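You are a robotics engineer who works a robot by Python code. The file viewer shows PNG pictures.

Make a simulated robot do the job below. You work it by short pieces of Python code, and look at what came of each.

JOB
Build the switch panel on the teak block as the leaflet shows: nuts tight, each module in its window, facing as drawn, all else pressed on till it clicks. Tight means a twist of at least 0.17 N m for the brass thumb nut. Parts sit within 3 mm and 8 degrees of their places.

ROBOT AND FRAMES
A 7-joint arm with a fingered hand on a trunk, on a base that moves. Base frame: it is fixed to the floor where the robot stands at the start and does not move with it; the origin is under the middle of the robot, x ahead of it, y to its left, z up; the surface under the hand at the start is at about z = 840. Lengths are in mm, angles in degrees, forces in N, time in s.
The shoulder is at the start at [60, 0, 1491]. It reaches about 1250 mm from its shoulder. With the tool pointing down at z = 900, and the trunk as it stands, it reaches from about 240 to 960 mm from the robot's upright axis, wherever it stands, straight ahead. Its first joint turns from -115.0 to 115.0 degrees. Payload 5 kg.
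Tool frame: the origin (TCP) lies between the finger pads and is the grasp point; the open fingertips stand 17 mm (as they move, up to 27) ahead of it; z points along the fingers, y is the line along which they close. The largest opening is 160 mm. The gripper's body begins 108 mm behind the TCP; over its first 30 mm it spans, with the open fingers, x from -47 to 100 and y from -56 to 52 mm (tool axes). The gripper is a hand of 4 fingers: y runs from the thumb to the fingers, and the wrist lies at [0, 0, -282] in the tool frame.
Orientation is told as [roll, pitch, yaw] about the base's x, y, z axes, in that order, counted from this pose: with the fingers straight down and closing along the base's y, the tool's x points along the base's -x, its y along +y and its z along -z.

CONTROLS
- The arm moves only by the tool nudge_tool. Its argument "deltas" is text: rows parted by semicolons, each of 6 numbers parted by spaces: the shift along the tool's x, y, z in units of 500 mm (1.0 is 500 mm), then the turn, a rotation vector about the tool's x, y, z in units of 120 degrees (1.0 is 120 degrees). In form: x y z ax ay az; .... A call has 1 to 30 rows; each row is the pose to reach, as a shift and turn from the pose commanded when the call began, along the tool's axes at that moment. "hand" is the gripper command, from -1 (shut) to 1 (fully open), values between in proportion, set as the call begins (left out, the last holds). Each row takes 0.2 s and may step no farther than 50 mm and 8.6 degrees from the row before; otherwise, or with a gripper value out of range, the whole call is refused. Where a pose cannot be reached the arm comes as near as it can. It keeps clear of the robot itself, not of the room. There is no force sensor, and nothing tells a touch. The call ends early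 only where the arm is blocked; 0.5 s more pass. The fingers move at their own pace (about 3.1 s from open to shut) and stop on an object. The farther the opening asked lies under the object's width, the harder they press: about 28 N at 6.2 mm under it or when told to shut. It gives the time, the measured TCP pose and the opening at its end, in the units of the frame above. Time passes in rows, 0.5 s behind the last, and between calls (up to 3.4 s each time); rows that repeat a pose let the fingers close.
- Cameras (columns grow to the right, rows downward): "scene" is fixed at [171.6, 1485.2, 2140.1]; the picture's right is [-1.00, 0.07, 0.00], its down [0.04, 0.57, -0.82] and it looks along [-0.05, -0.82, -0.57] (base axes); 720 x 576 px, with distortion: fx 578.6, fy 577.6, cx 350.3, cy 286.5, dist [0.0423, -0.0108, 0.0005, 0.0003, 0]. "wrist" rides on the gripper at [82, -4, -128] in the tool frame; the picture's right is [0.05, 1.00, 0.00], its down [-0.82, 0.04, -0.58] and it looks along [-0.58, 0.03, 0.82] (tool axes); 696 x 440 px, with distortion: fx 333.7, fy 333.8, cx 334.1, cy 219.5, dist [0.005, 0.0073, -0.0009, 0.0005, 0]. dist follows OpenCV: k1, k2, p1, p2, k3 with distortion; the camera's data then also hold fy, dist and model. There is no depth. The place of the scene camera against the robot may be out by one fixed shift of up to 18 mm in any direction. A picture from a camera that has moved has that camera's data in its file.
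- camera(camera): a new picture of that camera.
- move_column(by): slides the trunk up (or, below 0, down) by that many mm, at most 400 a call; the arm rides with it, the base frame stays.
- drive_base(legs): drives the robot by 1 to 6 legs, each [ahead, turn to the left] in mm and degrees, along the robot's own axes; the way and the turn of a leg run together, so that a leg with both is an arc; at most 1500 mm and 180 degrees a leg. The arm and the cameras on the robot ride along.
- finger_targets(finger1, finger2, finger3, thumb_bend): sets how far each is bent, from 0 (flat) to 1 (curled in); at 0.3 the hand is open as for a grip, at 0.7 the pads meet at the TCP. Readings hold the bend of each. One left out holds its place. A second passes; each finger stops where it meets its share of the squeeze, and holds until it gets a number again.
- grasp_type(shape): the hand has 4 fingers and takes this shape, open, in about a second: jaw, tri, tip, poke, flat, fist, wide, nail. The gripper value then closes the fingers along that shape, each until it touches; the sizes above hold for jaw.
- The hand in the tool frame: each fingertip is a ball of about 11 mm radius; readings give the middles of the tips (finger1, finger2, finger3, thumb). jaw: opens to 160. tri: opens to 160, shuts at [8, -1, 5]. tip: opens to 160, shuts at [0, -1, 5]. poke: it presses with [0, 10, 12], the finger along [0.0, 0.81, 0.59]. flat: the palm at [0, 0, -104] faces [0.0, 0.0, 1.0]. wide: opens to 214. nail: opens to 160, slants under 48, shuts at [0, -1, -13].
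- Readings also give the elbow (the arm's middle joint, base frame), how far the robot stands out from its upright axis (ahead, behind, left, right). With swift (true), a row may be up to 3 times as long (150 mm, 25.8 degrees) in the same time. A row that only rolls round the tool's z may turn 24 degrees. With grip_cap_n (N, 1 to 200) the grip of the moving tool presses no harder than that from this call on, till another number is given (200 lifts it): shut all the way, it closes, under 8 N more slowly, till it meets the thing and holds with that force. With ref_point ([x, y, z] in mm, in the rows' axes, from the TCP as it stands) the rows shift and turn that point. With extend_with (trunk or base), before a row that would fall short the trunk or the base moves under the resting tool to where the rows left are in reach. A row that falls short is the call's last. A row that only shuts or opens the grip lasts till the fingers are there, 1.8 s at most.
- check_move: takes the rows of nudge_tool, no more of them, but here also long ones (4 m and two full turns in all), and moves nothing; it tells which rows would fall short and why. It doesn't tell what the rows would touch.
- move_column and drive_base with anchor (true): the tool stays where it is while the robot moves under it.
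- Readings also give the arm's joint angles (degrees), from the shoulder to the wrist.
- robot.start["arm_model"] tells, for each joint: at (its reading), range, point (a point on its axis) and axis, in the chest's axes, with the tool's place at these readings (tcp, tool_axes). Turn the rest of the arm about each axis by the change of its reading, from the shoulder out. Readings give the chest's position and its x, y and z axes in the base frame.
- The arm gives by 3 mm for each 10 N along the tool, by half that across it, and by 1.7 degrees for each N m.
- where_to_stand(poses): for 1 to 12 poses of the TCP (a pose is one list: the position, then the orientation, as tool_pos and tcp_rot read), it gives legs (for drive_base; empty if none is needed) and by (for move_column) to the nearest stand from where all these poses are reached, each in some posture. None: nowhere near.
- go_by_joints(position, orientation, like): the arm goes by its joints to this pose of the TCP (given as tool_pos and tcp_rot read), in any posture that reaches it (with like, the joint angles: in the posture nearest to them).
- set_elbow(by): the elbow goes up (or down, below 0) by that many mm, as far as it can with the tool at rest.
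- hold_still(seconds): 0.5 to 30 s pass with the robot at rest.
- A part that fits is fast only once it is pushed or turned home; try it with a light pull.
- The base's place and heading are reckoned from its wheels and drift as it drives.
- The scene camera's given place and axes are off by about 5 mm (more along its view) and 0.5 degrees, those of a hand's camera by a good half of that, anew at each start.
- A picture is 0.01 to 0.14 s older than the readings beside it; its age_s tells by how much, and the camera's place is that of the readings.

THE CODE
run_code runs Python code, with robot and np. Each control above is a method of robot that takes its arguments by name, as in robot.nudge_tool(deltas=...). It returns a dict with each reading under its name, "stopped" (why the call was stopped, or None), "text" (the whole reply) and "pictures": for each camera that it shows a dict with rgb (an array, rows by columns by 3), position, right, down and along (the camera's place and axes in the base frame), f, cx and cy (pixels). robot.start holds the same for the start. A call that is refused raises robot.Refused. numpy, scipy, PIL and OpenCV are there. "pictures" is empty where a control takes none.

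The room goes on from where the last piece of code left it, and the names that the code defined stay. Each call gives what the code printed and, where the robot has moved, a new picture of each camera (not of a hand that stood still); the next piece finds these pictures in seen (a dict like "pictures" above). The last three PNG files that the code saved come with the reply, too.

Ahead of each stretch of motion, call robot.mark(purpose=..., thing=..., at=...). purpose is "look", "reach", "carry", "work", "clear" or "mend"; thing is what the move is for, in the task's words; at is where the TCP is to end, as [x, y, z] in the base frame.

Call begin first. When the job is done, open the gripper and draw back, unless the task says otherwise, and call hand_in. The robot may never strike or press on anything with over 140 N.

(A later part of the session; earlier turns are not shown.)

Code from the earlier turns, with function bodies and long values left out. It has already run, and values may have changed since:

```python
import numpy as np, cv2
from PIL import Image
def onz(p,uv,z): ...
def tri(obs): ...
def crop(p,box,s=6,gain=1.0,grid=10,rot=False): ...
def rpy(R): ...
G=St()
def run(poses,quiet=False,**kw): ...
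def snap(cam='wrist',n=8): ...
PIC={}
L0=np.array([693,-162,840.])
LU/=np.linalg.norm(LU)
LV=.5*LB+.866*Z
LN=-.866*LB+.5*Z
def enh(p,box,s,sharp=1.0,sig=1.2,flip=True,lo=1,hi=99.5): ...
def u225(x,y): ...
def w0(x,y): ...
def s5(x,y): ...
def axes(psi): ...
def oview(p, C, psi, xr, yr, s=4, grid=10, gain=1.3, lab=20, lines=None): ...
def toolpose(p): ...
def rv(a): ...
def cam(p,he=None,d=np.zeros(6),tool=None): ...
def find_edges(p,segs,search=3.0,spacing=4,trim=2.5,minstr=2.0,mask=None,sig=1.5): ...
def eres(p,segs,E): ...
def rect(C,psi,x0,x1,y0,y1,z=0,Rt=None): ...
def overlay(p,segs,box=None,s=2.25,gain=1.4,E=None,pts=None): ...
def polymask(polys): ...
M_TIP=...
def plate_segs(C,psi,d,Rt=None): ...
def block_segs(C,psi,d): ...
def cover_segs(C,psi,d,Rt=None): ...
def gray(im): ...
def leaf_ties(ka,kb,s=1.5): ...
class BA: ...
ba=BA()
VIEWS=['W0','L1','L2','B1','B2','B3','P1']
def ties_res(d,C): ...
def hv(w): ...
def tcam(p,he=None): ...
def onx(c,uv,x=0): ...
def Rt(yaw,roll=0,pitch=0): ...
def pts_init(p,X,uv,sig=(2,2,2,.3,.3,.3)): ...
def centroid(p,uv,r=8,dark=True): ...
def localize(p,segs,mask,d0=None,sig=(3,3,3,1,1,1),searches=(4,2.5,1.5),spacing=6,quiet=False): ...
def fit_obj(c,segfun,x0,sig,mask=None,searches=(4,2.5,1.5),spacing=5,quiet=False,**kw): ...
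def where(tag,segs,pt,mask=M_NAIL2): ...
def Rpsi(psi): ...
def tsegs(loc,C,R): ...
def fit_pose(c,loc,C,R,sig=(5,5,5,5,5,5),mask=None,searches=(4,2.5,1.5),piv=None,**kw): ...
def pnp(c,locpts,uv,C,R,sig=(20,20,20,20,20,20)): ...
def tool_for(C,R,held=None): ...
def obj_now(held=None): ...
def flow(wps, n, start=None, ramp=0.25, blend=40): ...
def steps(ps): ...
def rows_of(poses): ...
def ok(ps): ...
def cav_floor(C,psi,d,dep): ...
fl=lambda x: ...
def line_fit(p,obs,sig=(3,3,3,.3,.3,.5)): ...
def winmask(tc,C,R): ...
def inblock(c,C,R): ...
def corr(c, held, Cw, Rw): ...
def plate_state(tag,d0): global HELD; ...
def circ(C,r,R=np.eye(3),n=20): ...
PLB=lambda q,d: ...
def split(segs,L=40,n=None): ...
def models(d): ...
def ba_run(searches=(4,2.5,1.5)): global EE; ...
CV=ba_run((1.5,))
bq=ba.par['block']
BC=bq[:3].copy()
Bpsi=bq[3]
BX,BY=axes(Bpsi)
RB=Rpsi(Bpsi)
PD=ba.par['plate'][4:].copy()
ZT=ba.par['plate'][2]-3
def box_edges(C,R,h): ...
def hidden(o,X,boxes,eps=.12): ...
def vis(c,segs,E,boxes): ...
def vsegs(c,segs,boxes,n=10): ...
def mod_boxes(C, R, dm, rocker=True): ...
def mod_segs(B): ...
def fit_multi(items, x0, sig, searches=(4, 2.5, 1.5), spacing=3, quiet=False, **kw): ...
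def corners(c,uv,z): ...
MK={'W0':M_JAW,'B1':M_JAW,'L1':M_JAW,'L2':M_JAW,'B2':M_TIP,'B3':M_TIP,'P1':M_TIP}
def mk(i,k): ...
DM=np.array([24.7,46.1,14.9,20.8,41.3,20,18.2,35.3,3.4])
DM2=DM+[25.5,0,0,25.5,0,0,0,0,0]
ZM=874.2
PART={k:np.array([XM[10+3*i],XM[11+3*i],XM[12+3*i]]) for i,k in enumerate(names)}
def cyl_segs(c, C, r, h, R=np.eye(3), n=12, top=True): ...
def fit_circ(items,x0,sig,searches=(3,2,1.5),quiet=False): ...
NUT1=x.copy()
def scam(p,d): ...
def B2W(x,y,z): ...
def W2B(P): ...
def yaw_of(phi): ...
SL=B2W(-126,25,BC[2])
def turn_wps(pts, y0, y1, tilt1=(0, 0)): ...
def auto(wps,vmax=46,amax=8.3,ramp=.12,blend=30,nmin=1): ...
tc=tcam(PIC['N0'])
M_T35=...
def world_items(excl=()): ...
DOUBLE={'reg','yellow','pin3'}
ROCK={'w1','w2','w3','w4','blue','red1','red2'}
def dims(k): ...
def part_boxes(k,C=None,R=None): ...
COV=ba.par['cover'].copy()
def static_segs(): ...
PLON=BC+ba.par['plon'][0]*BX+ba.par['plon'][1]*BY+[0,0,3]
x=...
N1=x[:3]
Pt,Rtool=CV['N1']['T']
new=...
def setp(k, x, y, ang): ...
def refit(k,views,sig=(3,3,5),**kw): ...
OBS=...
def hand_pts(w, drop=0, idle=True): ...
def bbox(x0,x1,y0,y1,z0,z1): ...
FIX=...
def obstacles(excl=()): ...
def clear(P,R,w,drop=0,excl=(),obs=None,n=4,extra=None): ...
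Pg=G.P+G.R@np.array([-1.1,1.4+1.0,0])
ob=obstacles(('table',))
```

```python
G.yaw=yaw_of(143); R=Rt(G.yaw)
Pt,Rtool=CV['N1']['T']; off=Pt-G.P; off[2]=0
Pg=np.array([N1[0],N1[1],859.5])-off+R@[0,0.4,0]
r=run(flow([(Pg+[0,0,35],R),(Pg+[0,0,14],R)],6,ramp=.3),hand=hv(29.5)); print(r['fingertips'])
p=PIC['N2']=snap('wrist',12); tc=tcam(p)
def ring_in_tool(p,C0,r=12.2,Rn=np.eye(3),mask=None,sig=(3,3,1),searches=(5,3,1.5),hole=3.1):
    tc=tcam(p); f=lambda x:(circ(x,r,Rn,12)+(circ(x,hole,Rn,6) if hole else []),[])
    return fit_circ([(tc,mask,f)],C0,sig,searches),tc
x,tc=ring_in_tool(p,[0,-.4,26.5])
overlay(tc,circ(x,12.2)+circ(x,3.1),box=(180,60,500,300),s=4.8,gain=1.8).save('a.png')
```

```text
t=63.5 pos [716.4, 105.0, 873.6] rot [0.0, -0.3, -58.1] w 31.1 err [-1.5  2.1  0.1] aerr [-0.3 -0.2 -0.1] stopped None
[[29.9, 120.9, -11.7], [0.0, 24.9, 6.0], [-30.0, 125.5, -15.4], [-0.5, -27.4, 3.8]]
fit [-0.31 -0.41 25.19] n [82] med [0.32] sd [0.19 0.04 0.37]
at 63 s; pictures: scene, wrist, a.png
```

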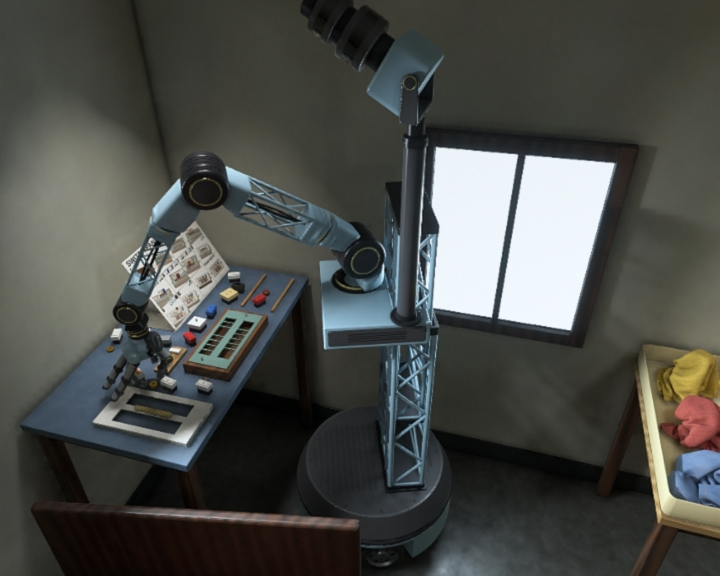

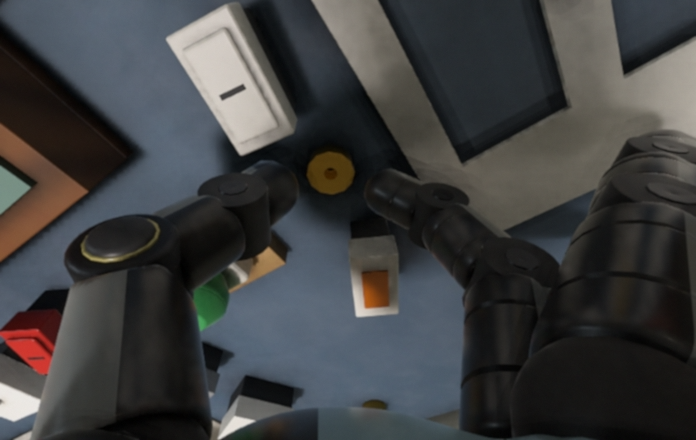

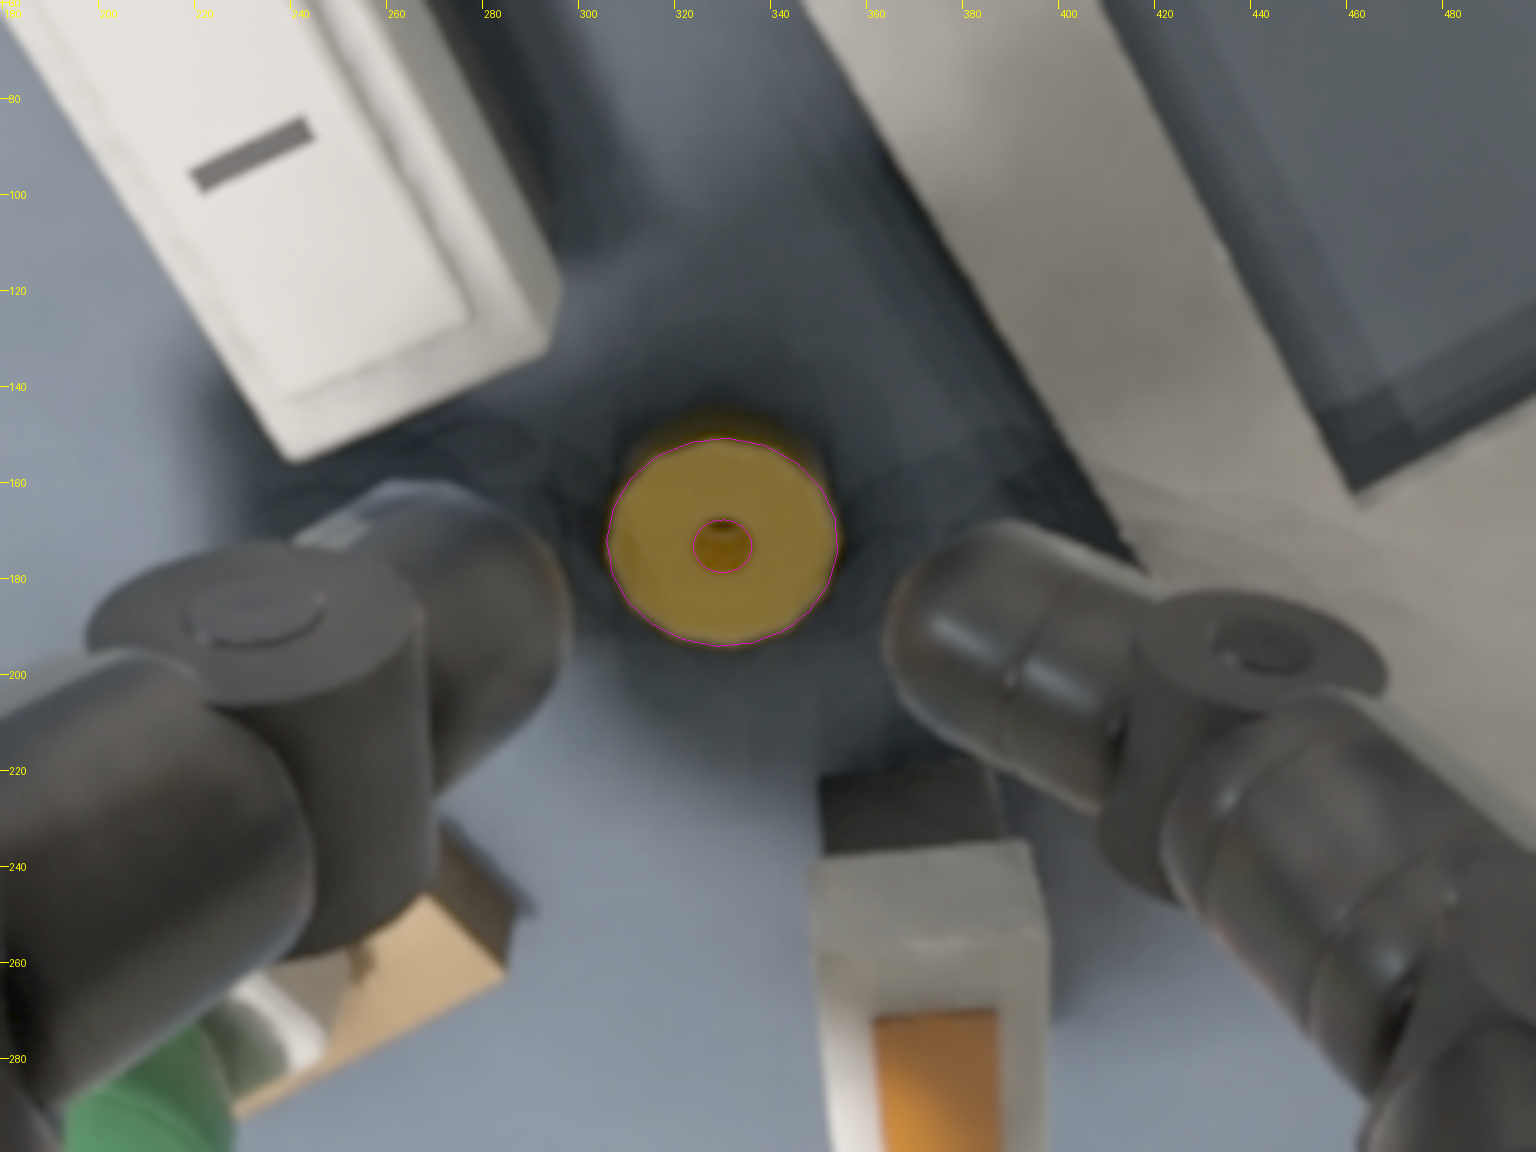

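```python
P=G.P.copy(); R=G.R
r=run([(P+[0,0,-dz],R) for dz in (6,11,14)]); print(r['fingertips'])
r=run([(G.P,R)],hand=-1,grip_cap_n=6); print(r['fingertips'])
PIC['N3']=snap('wrist',8)
P=G.P.copy()
robot.mark(purpose='carry',thing='brass thumb nut',at=[float(SL[0]),float(SL[1]),910.])
r=run([(P+[0,0,dz],R) for dz in (5,13,25,42,58,66)]); print(r['fingertips'])
p=PIC['N4']=snap('wrist',12)
I=Image.new('RGB',(1500,750)); I.paste(crop(PIC['N3'],(255,115,405,265),5,gain=1.8),(0,0)); I.paste(crop(p,(255,115,405,265),5,gain=1.8),(750,0)); I.save('a.png')
```

```text
t=64.4 pos [719.5, 103.3, 860.3] rot [0.2, -0.3, -58.1] w 31.1 err [1.6 0.4 0.8] aerr [-0.1 -0.3 -0.1] stopped None
[[29.9, 120.9, -11.7], [0.0, 24.9, 6.0], [-30.0, 125.5, -15.4], [-0.5, -27.4, 3.8]]
t=65.9 pos [719.3, 103.6, 859.1] rot [0.2, -0.3, -58.1] w 18.2 err [ 1.4  0.7 -0.4] aerr [-0.1 -0.3 -0.1] stopped None
[[30.1, 114.2, -6.8], [-0.5, 18.1, 6.0], [-29.5, 110.3, -4.8], [0.3, -21.7, 2.9]]
t=67.6 pos [718.7, 105.3, 925.0] rot [0.1, -0.3, -58.0] w 0.2 err [ 0.8  2.4 -0.5] aerr [-0.2 -0.2  0. ] stopped None
[[30.1, 125.7, -14.4], [0.3, 8.9, 6.7], [-29.9, 123.3, -15.1], [0.2, -13.8, 3.9]]
at 68 s; pictures: scene, wrist, a.png
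```

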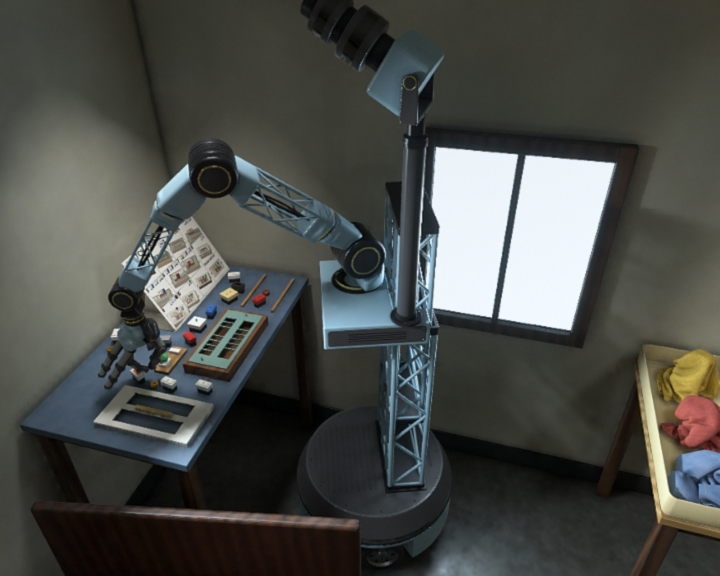

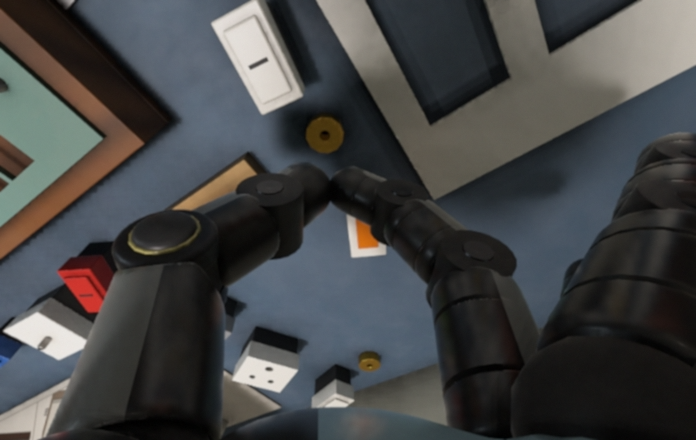

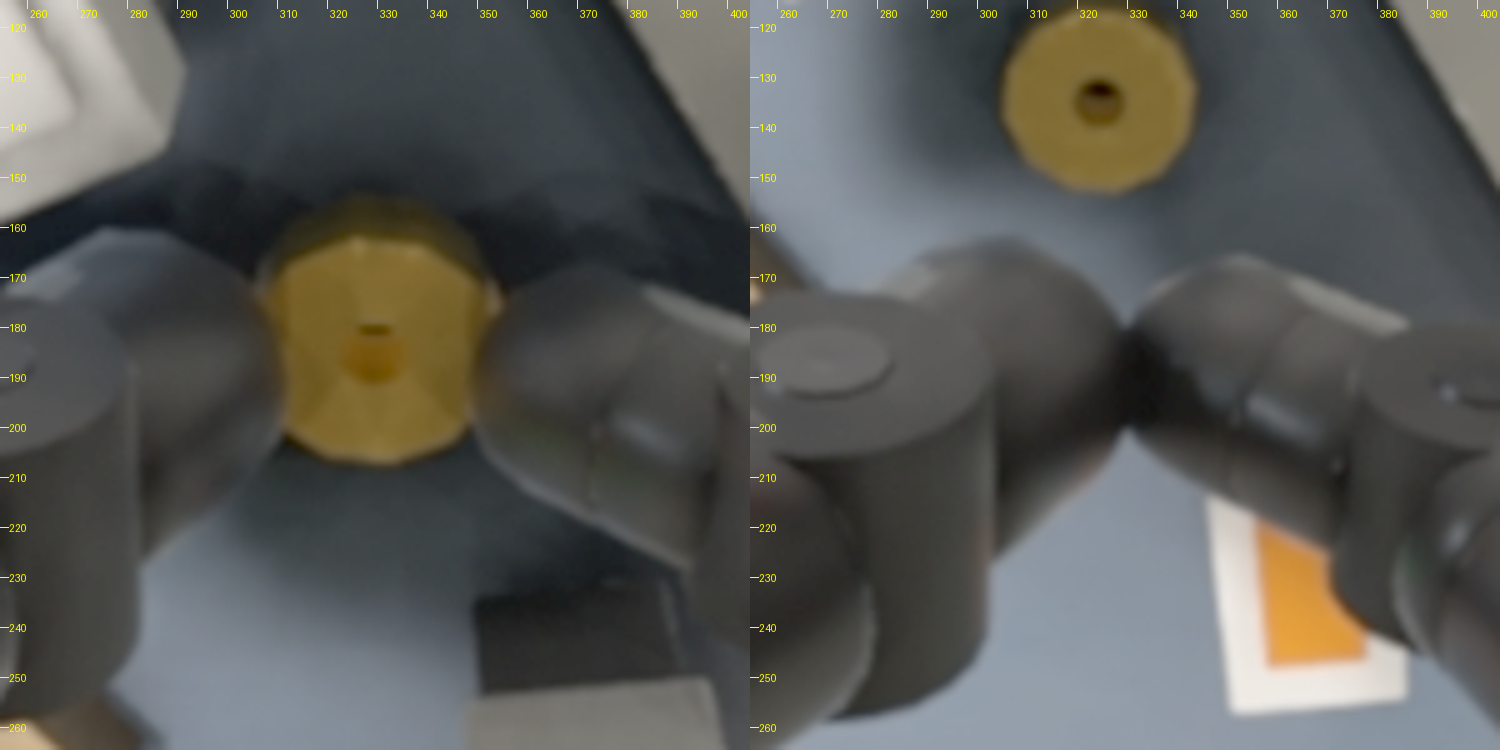

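```python
x,tc=ring_in_tool(PIC['N3'],[0,-1,13.5],mask=polymask([[(200,150),(313,165),(313,210),(200,260)],[(450,150),(346,170),(346,210),(450,260)]]))
x4,tc=ring_in_tool(PIC['N4'],[0,-3.5,78],sig=(3,3,.7))
N1c=G.P+G.R@x4; print(N1c)
G.yaw=yaw_of(141.5); R=Rt(G.yaw)
Pg=np.array([N1c[0],N1c[1],855.3])+R@[0,0.5,0]
robot.mark(purpose='mend',thing='brass thumb nut',at=[float(v) for v in Pg])
r=run(flow([(Pg+[0,0,35],R),(Pg+[0,0,14],R)],6,ramp=.3),hand=hv(29),grip_cap_n=10); print(r['fingertips'])
p=PIC['N5']=snap('wrist',8)
x,tc=ring_in_tool(p,[0,-.5,23],sig=(3,3,.7))
P=G.P+R@[x[0],x[1]+.6,0]
r=run([(P+[0,0,-dz],R) for dz in (6,11,14)]); print(r['fingertips'])
p=PIC['N6']=snap('wrist',8)
x,tc=ring_in_tool(p,[0,-.6,x[2]-14],sig=(3,3,.7))
overlay(tc,circ(x,12.2)+circ(x,3.1),box=(180,60,500,300),s=4.8,gain=1.8).save('a.png')
```

```text
fit [ 0.01 -0.78 11.95] n [53] med [0.47] sd [0.26 0.08 0.47]
fit [-0.46 -4.4  77.74] n [68] med [0.32] sd [0.19 0.05 0.5 ]
[714.43 100.22 847.76]
t=69.3 pos [714.7, 100.2, 869.0] rot [0.1, -0.1, -59.5] w 28.2 err [-0.2 -0.3 -0.3] aerr [-0.  -0.1  0. ] stopped None
[[30.2, 121.5, -11.5], [0.0, 24.8, 5.7], [-30.2, 125.1, -14.7], [-0.5, -27.0, 3.7]]
fit [-0.22 -0.66 21.22] n [84] med [0.47] sd [0.19 0.05 0.36]
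t=70.2 pos [714.7, 101.8, 858.2] rot [0.0, -0.1, -59.5] w 29.2 err [-0.2  1.5  2.9] aerr [-0.1 -0.1  0. ] stopped None
[[30.2, 121.5, -11.5], [0.0, 24.8, 5.7], [-30.2, 125.1, -14.7], [-0.5, -27.0, 3.7]]
fit [ 1.07 -0.16  9.14] n [92] med [0.45] sd [0.18 0.04 0.32]
at 70 s; pictures: scene, wrist, a.png
```

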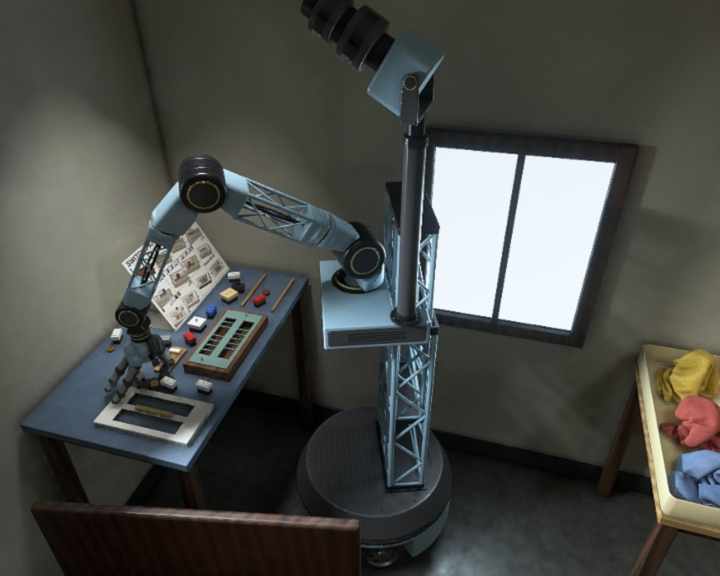

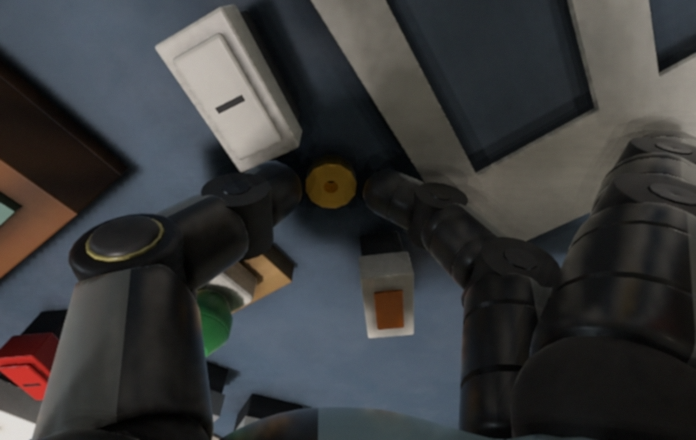

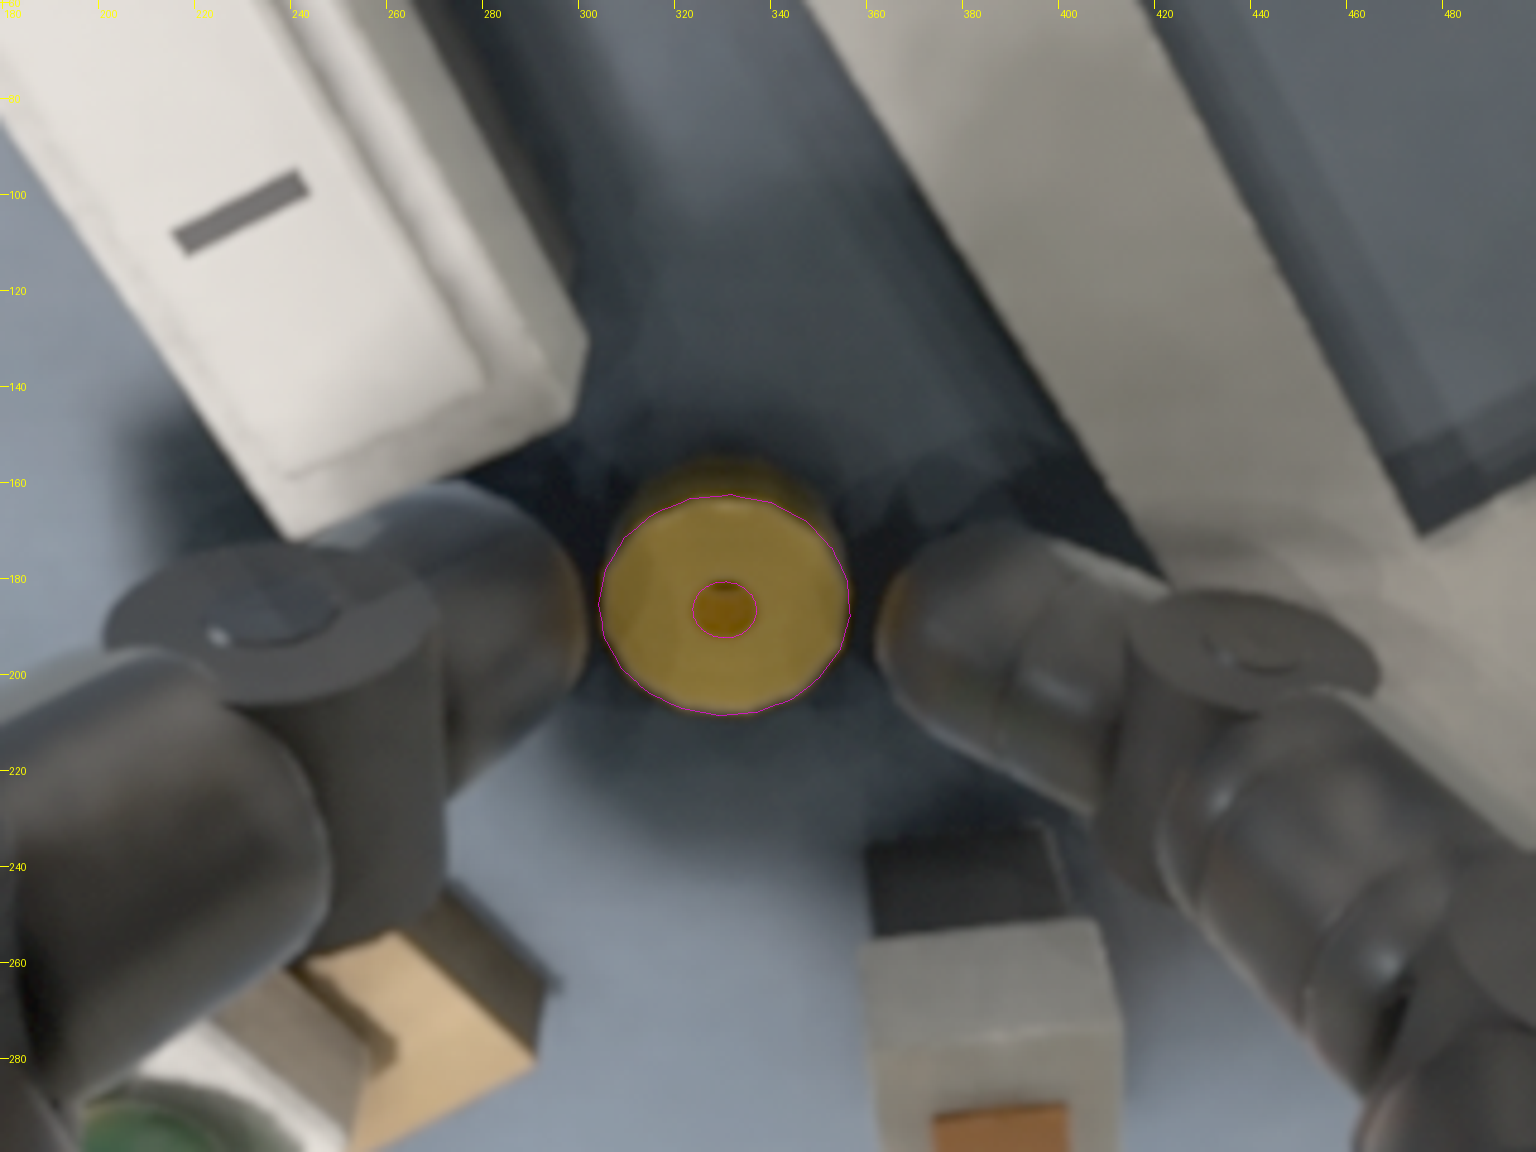

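```python
r=run([(G.P,R)],hand=-1,grip_cap_n=10); print(r['fingertips'])
PIC['N7']=snap('wrist',8)
P=G.P.copy()
r=run([(P+[0,0,dz],R) for dz in (3,7,12)]); print(r['fingertips'])
p=PIC['N8']=snap('wrist',12)
I=Image.new('RGB',(1500,750)); I.paste(crop(PIC['N7'],(255,115,405,265),5,gain=1.8),(0,0)); I.paste(crop(p,(255,115,405,265),5,gain=1.8),(750,0)); I.save('a.png')
```

```text
t=70.9 pos [713.9, 101.8, 859.6] rot [-0.2, -0.1, -59.4] w 22.2 err [-1.   1.5  4.3] aerr [-0.2  0.1  0.1] stopped None
[[29.6, 121.5, -11.3], [-0.5, 19.8, 6.3], [-30.2, 125.1, -14.7], [0.0, -25.3, 4.1]]
t=72.1 pos [715.3, 101.0, 867.4] rot [-0.1, 0.0, -59.4] w 13.1 err [0.4 0.7 0.1] aerr [-0.1  0.1  0.1] stopped None
[[29.6, 107.5, -1.5], [-0.4, 8.9, 4.2], [-30.0, 108.1, -2.0], [-0.1, -18.0, 1.7]]
at 72 s; pictures: scene, wrist, a.png
```

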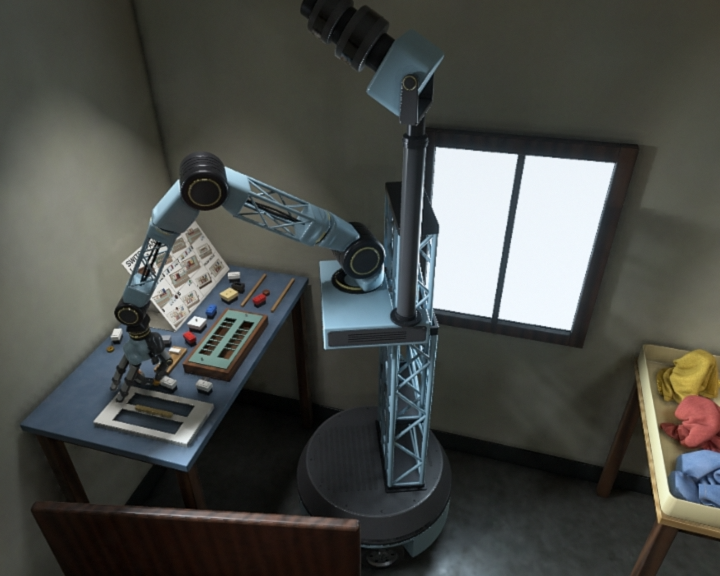

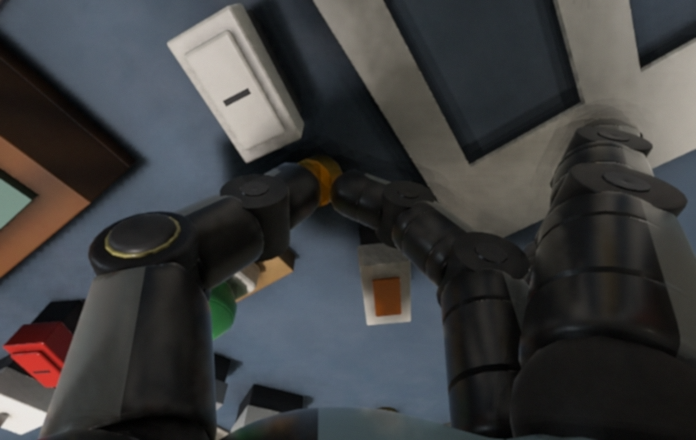

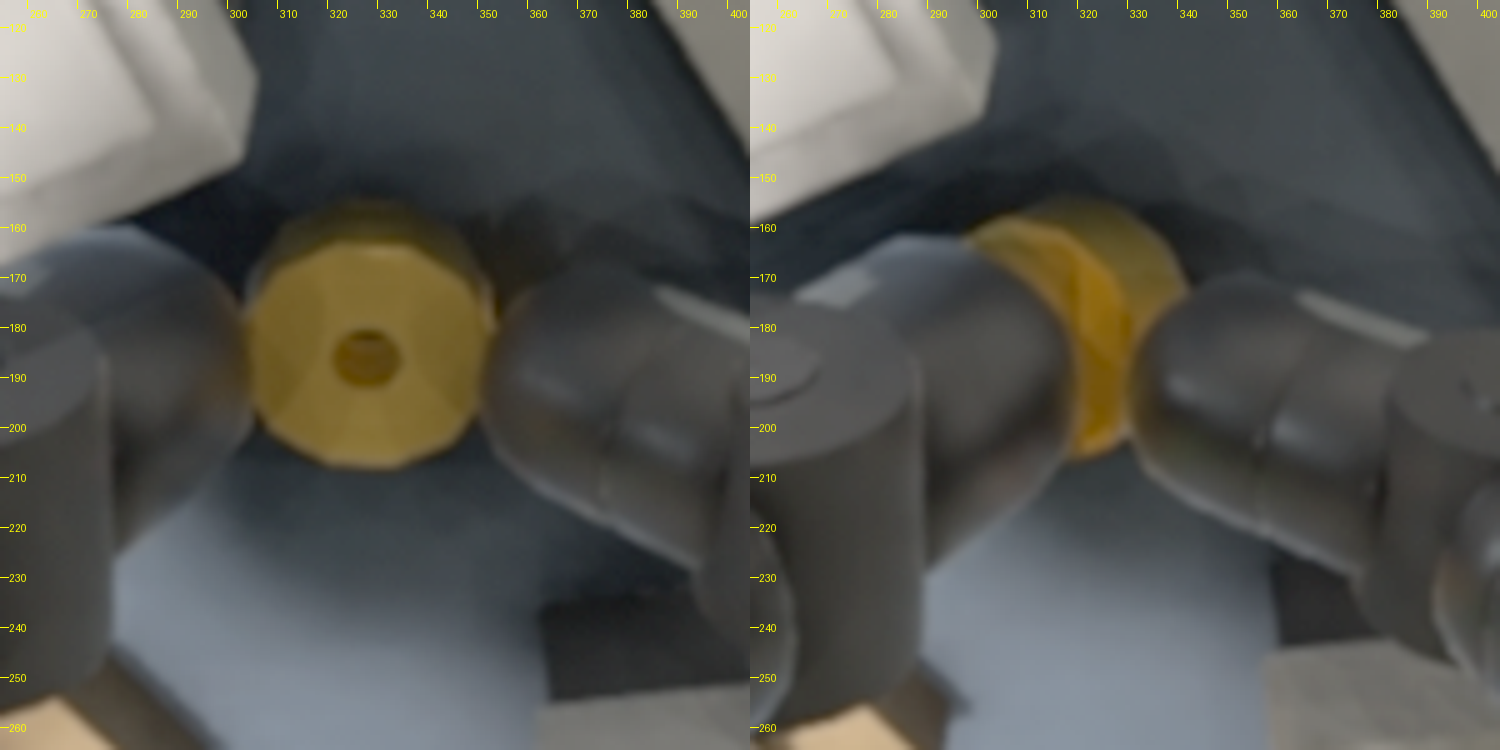

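```python
PIC['N9']=snap('wrist',3)
r=run([(G.P+[0,0,dz],G.R) for dz in (0,0,3)],hand=hv(29)); print(r['fingertips'])
p=PIC['N10']=snap('wrist',12)
I=Image.new('RGB',(1500,750)); I.paste(crop(PIC['N9'],(255,115,405,265),5,gain=1.8),(0,0)); I.paste(crop(p,(255,115,405,265),5,gain=1.8),(750,0)); I.save('a.png')
```

```text
t=74.2 pos [716.2, 100.9, 870.2] rot [-0.1, 0.0, -59.4] w 30.2 err [ 1.3  0.6 -0.1] aerr [-0.1  0.1  0.1] stopped None
[[29.3, 124.9, -14.9], [0.1, 25.5, 6.1], [-30.0, 121.7, -12.0], [-0.2, -26.7, 3.9]]
at 74 s; pictures: scene, wrist, a.png
```

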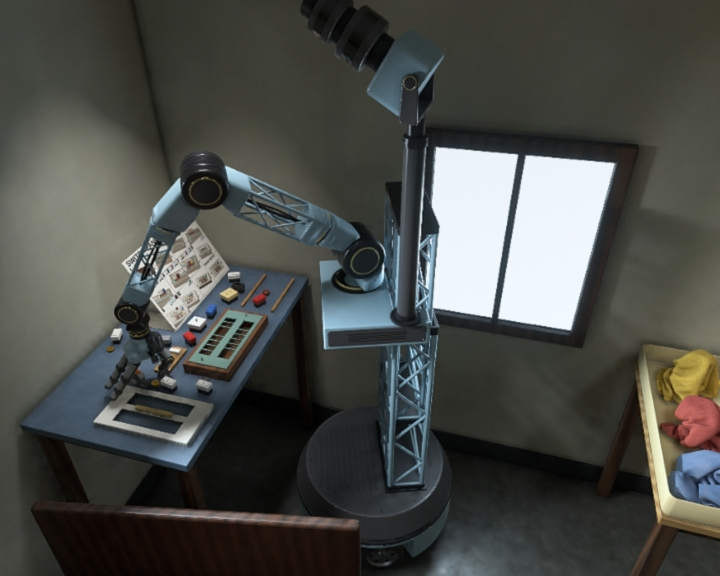

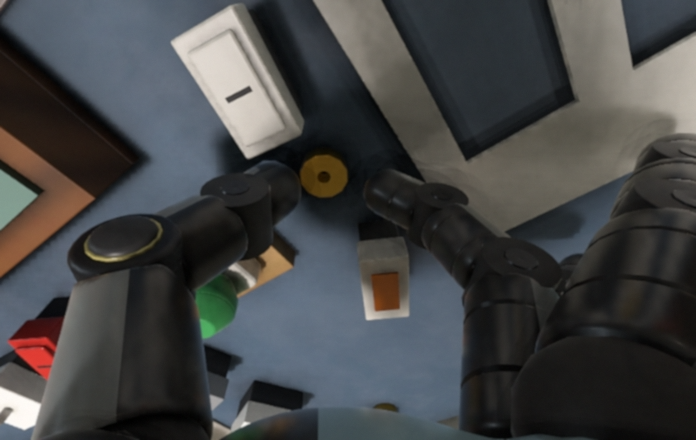

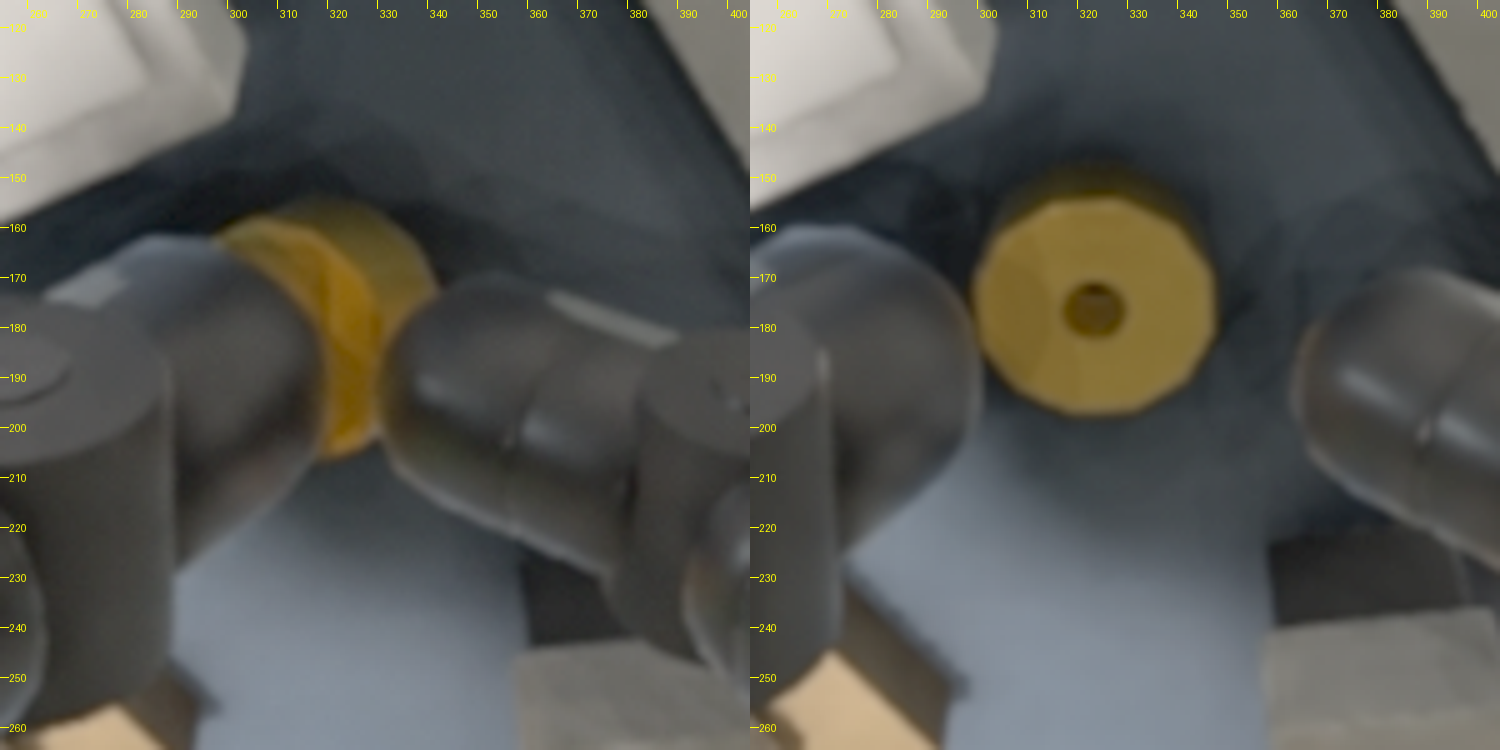

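```python
M_T20=polymask([[(20,440),(55,250),(110,205),(195,180),(235,158),(285,153),(322,185),(290,235),(280,255),(205,295),(220,425),(320,402),(470,425),(470,440)],[(696,115),(590,115),(540,185),(530,240),(475,200),(455,178),(420,172),(375,160),(335,185),(360,212),(395,235),(400,248),(445,295),(445,440),(696,440)]])
SG=static_segs()
for v in ('N2','N3','N5','N6','N7','N8','N10'):
    p=PIC[v]; c0=cam(p); Pt,Rt_=c0['T']; d0=np.r_[p['cmd'][0]-Pt+[-.8,0,1],0,0,0]
    if v in('N6','N7'): d0[2]+=2.5
    S_=SG+vsegs(c0,mod_segs(part_boxes('orange')),part_boxes('orange'),n=1)
    c=localize(p,S_,M_T20,d0=d0,sig=(2,2,2,.3,.3,.3),quiet=True); CV[v]=c
    f=lambda x:(lambda B:(mod_segs(B),B))(part_boxes('w2',np.array([x[0],x[1],ZM]),Rpsi(x[2])))
    x=fit_multi([(c,M_T20,f)],PART['w2'],[3,3,5],quiet=True)
    print(v,'cmd',p['cmd'][0],'true',c['T'][0],rpy(c['T'][1]),'med %.2f'%np.median(np.abs(eres(c,S_,c['E']))),'w2',x)
I=Image.new('RGB',(1500,1000))
for i,v in enumerate(('N3','N6','N7','N2')): I.paste(crop(PIC[v],(270,130,470,260),3.75,gain=2.2),(750*(i%2),500*(i//2)))
I.save('a.png')
```

```text
N2 cmd [717.91 102.94 873.5 ] true [716.71 103.75 874.82] [ -0.19   0.33 -58.22] med 0.40 w2 [661.1  121.85 148.82]
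N3 cmd [717.91 102.94 859.5 ] true [717.94 103.23 860.71] [ -0.07   0.38 -58.36] med 0.34 w2 [661.33 121.75 148.85]
N5 cmd [714.86 100.47 869.3 ] true [712.83  99.79 870.39] [  1.3    1.65 -59.26] med 0.26 w2 [661.68 122.89 149.07]
N6 cmd [714.92 100.25 855.3 ] true [714.77  99.59 858.82] [ -0.33   0.73 -59.35] med 0.33 w2 [662.35 120.45 148.88]
N7 cmd [714.92 100.25 855.3 ] true [713.34 100.06 860.  ] [ -1.11   1.   -60.23] med 0.63 w2 [662.33 122.18 148.65]
N8 cmd [714.92 100.25 867.3 ] true [714.25 100.54 869.26] [  0.05  -0.01 -59.78] med 0.34 w2 [661.74 121.61 148.41]
N10 cmd [714.92 100.25 870.3 ] true [713.75 100.91 871.99] [ -0.07   0.66 -59.52] med 0.24 w2 [661.04 121.67 148.87]
at 74 s; pictures: a.png
```

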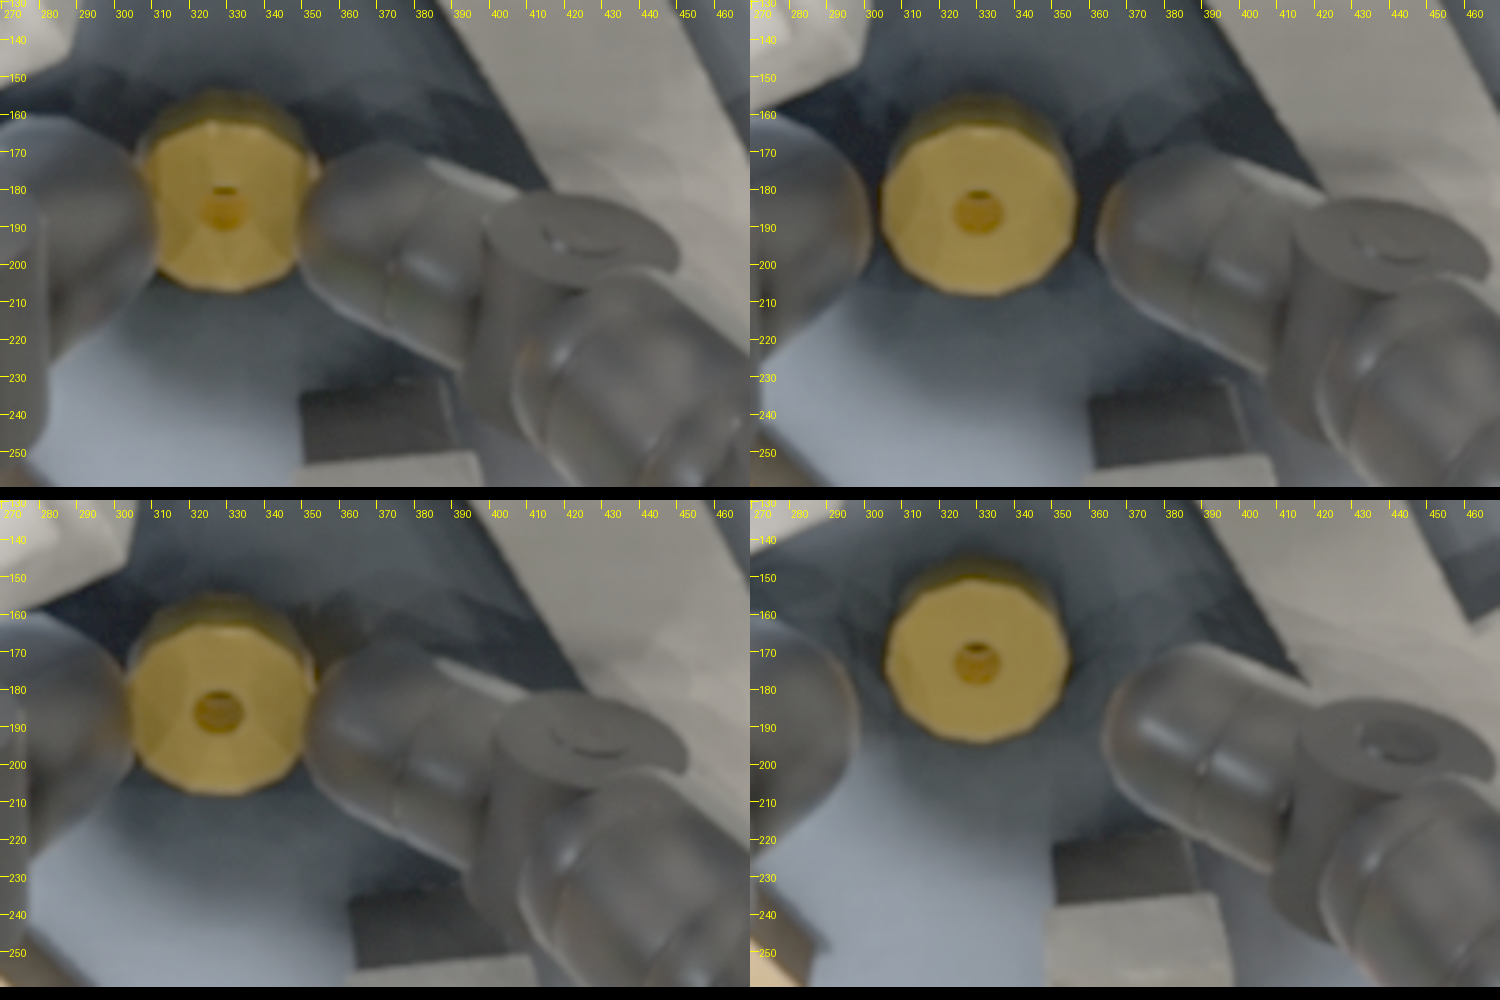

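```python
x,tc=ring_in_tool(PIC['N10'],[0,-4,22.7],sig=(3,3,.5))
R=Rt(G.yaw,-1.5); Pn=G.P+G.R@x
P=np.array([Pn[0],Pn[1],855.0])-R@[0,-0.9,10]*[1,1,0]
r=run([(P+[0,0,dz],R) for dz in (13,7,2.5,0)]); print(r['fingertips'])
PIC['N11']=snap('wrist',6)
r=run([(G.P,R)]*6,hand=-1,grip_cap_n=9); print(r['fingertips'])
p=PIC['N12']=snap('wrist',8)
I=Image.new('RGB',(1500,750)); I.paste(crop(PIC['N11'],(255,115,405,265),5,gain=1.8),(0,0)); I.paste(crop(p,(255,115,405,265),5,gain=1.8),(750,0)); I.save('a.png')
```

```text
fit [-0.9  -3.66 22.48] n [84] med [0.34] sd [0.17 0.04 0.31]
t=75.5 pos [713.1, 97.7, 858.7] rot [1.2, -0.2, -59.2] w 30.3 err [ 0.3 -0.2  3.7] aerr [-0.3  0.2  0.3] stopped None
[[29.3, 124.9, -14.9], [0.1, 25.5, 6.1], [-29.7, 117.8, -9.6], [0.3, -27.1, 3.4]]
t=77.8 pos [712.6, 98.5, 859.2] rot [1.2, 0.1, -59.4] w 17.2 err [-0.2  0.6  4.2] aerr [-0.1  0.3  0.1] stopped None
[[30.0, 110.2, -5.0], [0.3, 14.7, 6.0], [-30.6, 108.2, -2.8], [0.2, -24.3, 3.5]]
at 78 s; pictures: scene, wrist, a.png
```

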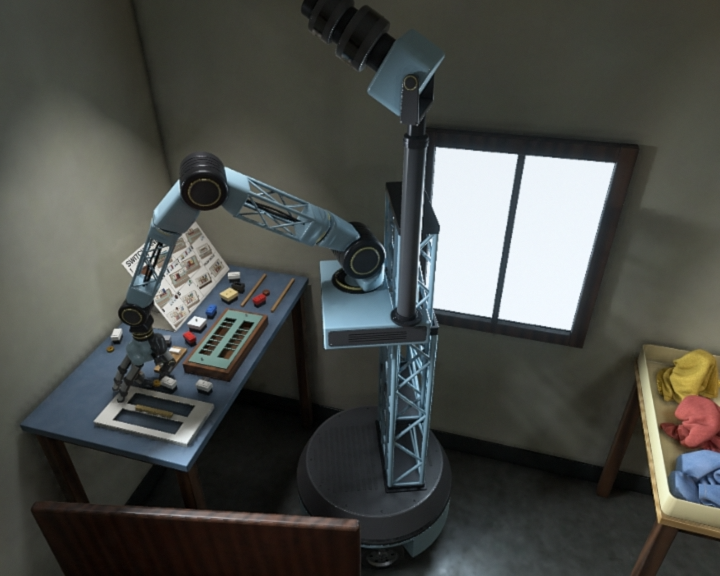

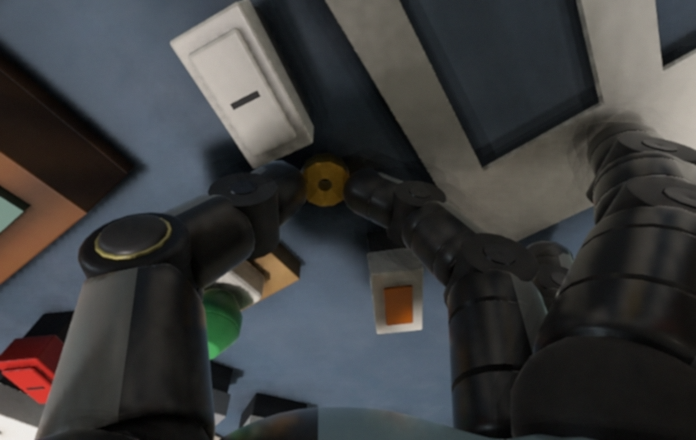

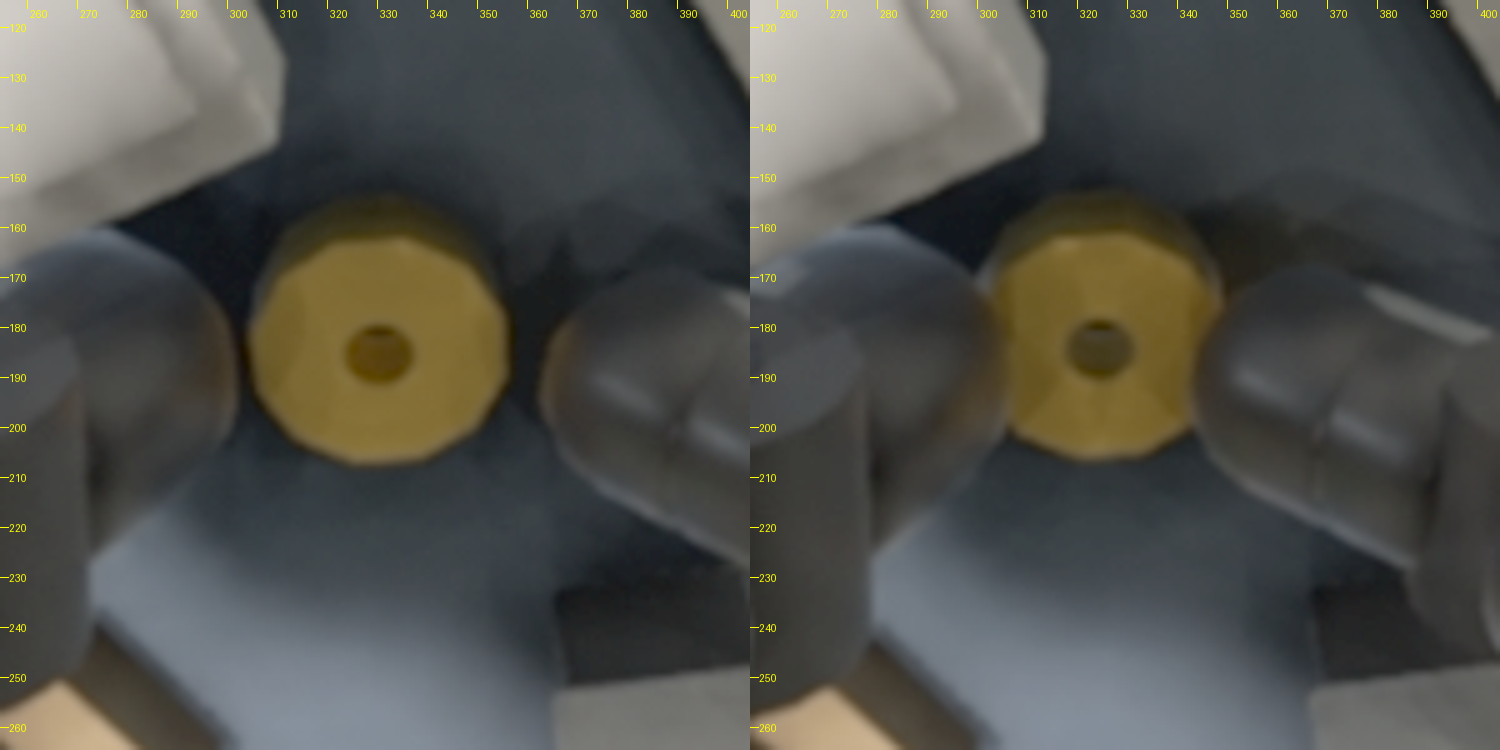

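```python
tc=tcam(PIC['P3'])
print('nail w26: f2 DIP',onx(tc,[(459,205)],11.5),'PIP',onx(tc,[(563,269)],13.5),'th DIP',onx(tc,[(202,189)],14),'PIP',onx(tc,[(71,249)],17))
def caps_pts(caps):
    P=[];r=[];n=[]
    for a,b,rad,nm in caps:
        k=int(np.linalg.norm(np.subtract(b,a))/4)+2
        P+=list(np.linspace(a,b,k)); r+=[rad]*k; n+=[nm]*k
    return np.array(P),np.array(r),n
G.shape='tip'
def hand_pts(w,drop=0,shape=None):
    shape=shape or G.shape; h=w/2; f=(w-36)/124
    if shape=='tip':
        caps=[((0,h+10,6.5),(0,46+40*f,-13-5*f),11,'f2'),((0,46+40*f,-13-5*f),(0,58+8*f-max(36-w,0)*.2,-52-5*f),12.5,'f2'),((0,58+8*f,-52-5*f),(0,40,-108),15,'f2'),
          ((0,-h-14,4.5),(0,-41-39*f-min(w-36,0)*.15,-19),13,'th'),((0,-41-39*f-min(w-36,0)*.15,-19),(0,-60-7*f-min(w-36,0)*.2,-57),15,'th'),((0,-60-7*f-min(w-36,0)*.2,-57),(0,-38,-115),18,'th')]
    else:
        caps=[((0,h+10,-12),(0,h+36,-19),11,'f2'),((0,h+36,-19),(0,h*.6+60,-56),12.5,'f2'),((0,h*.6+60,-56),(0,40,-108),15,'f2'),
          ((0,-h-13,-13.5),(0,-h-35,-20),13,'th'),((0,-h-35,-20),(0,-h*.6-61,-57),15,'th'),((0,-h*.6-61,-57),(0,-38,-115),18,'th')]
    for x in(-30,30): caps+=[((x,124-1.4*drop,-13+drop),(x,105-drop,-34+drop*.7),11.5,'idle'),((x,105-drop,-34+drop*.7),(x,40,-108),14,'idle')]
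    caps+=[((-25,-30,-135),(-25,28,-135),27,'palm'),((25,-30,-135),(25,28,-135),27,'palm'),((82,-4,-140),(60,-4,-165),22,'cam'),((0,0,-180),(0,0,-290),52,'wrist')]
    return caps_pts(caps)
# the board, measured
c=CV['N0']; print('board',[W2B(v) for v in onz(c,[u225(568,309),u225(656,434),u225(385,556)],ZT+10)],[W2B(v) for v in onz(CV['B2'],[u225(353,23),u225(541,17),u225(601,402)],ZT+10)])
print(tri([(c,u225(568,309)),(CV['B2'],u225(601,402))]))
p=PIC['N12']; c0=cam(p); S_=SG+vsegs(c0,mod_segs(part_boxes('orange')),part_boxes('orange'),n=1)
c=localize(p,S_,M_T20,d0=np.r_[p['cmd'][0]-c0['T'][0]+[-.8,0,4.5],0,0,0],sig=(2,2,2,.3,.3,.3)); CV['N12']=c
nut=onz(c,(324.7,184.3),ZT+8); print('nut',W2B(nut))
ob={k:v for k,v in obstacles(('table',)).items() if k in('cover','w2','w1','orange','board','lamp','block','fuse','grey')}
res=[]
for x in range(-229,-214,2):
    for y in range(139,166,3):
        G.shape='tip'; a=max((clear(B2W(x,y,859)+Rt(yaw_of(f))@[0,3.5,0],Rt(yaw_of(f),-1.5),17,-2,obs=ob,n=1)[0][0],f) for f in range(140,171,6))
        G.shape='nail'; b=max((clear(B2W(x,y,840.5)+Rt(yaw_of(f))@[0,1,0],Rt(yaw_of(f)),30,0,obs=ob,n=1)[0][0],f) for f in range(37,62,3))
        res.append((min(a[0],b[0]),x,y,a,b))
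for r_ in sorted(res)[::-1][:10]: print(r_)
G.shape='tip'
```

```text
nail w26: f2 DIP [[ 11.5   48.79 -18.97]] PIP [[ 13.5   67.51 -55.27]] th DIP [[ 14.   -47.77 -20.12]] PIP [[ 17.   -68.79 -59.01]]
board [array([-177.7 ,  125.7 ,  849.39]), array([-179.22,  177.43,  849.39]), array([-54.5 , 177.79, 849.39])] [array([-59.94, 176.96, 849.39]), array([-59.9 , 123.72, 849.39]), array([-181.67,  124.75,  849.39])]
(array([678.99,  58.61, 853.66]), [array([-0.3, -0.6]), array([-0.6,  0.1])])
localize d [-0.76 -0.14  1.31  0.76  0.48 -0.  ] n 177 med 0.30 sd [0.04 0.03 0.04 0.04 0.04 0.02]
nut [-225.16  138.29  847.39]
(2.1, -223, 160, (3.1, 152), (2.1, 52))
(1.8, -221, 160, (1.8, 152), (2.9, 49))
(1.5, -223, 163, (1.5, 158), (2.1, 52))
(1.2, -219, 157, (1.2, 152), (2.2, 46))
(1.2, -219, 154, (2.2, 152), (1.2, 43))
(1.2, -219, 151, (3.8, 146), (1.2, 43))
(1.2, -221, 157, (2.3, 152), (1.2, 49))
(1.0, -221, 154, (3.2, 152), (1.0, 46))
(0.9, -223, 157, (3.6, 152), (0.9, 49))
(0.9, -223, 154, (4.5, 146), (0.9, 49))
at 78 s; pictures: none, as the robot has not moved
```

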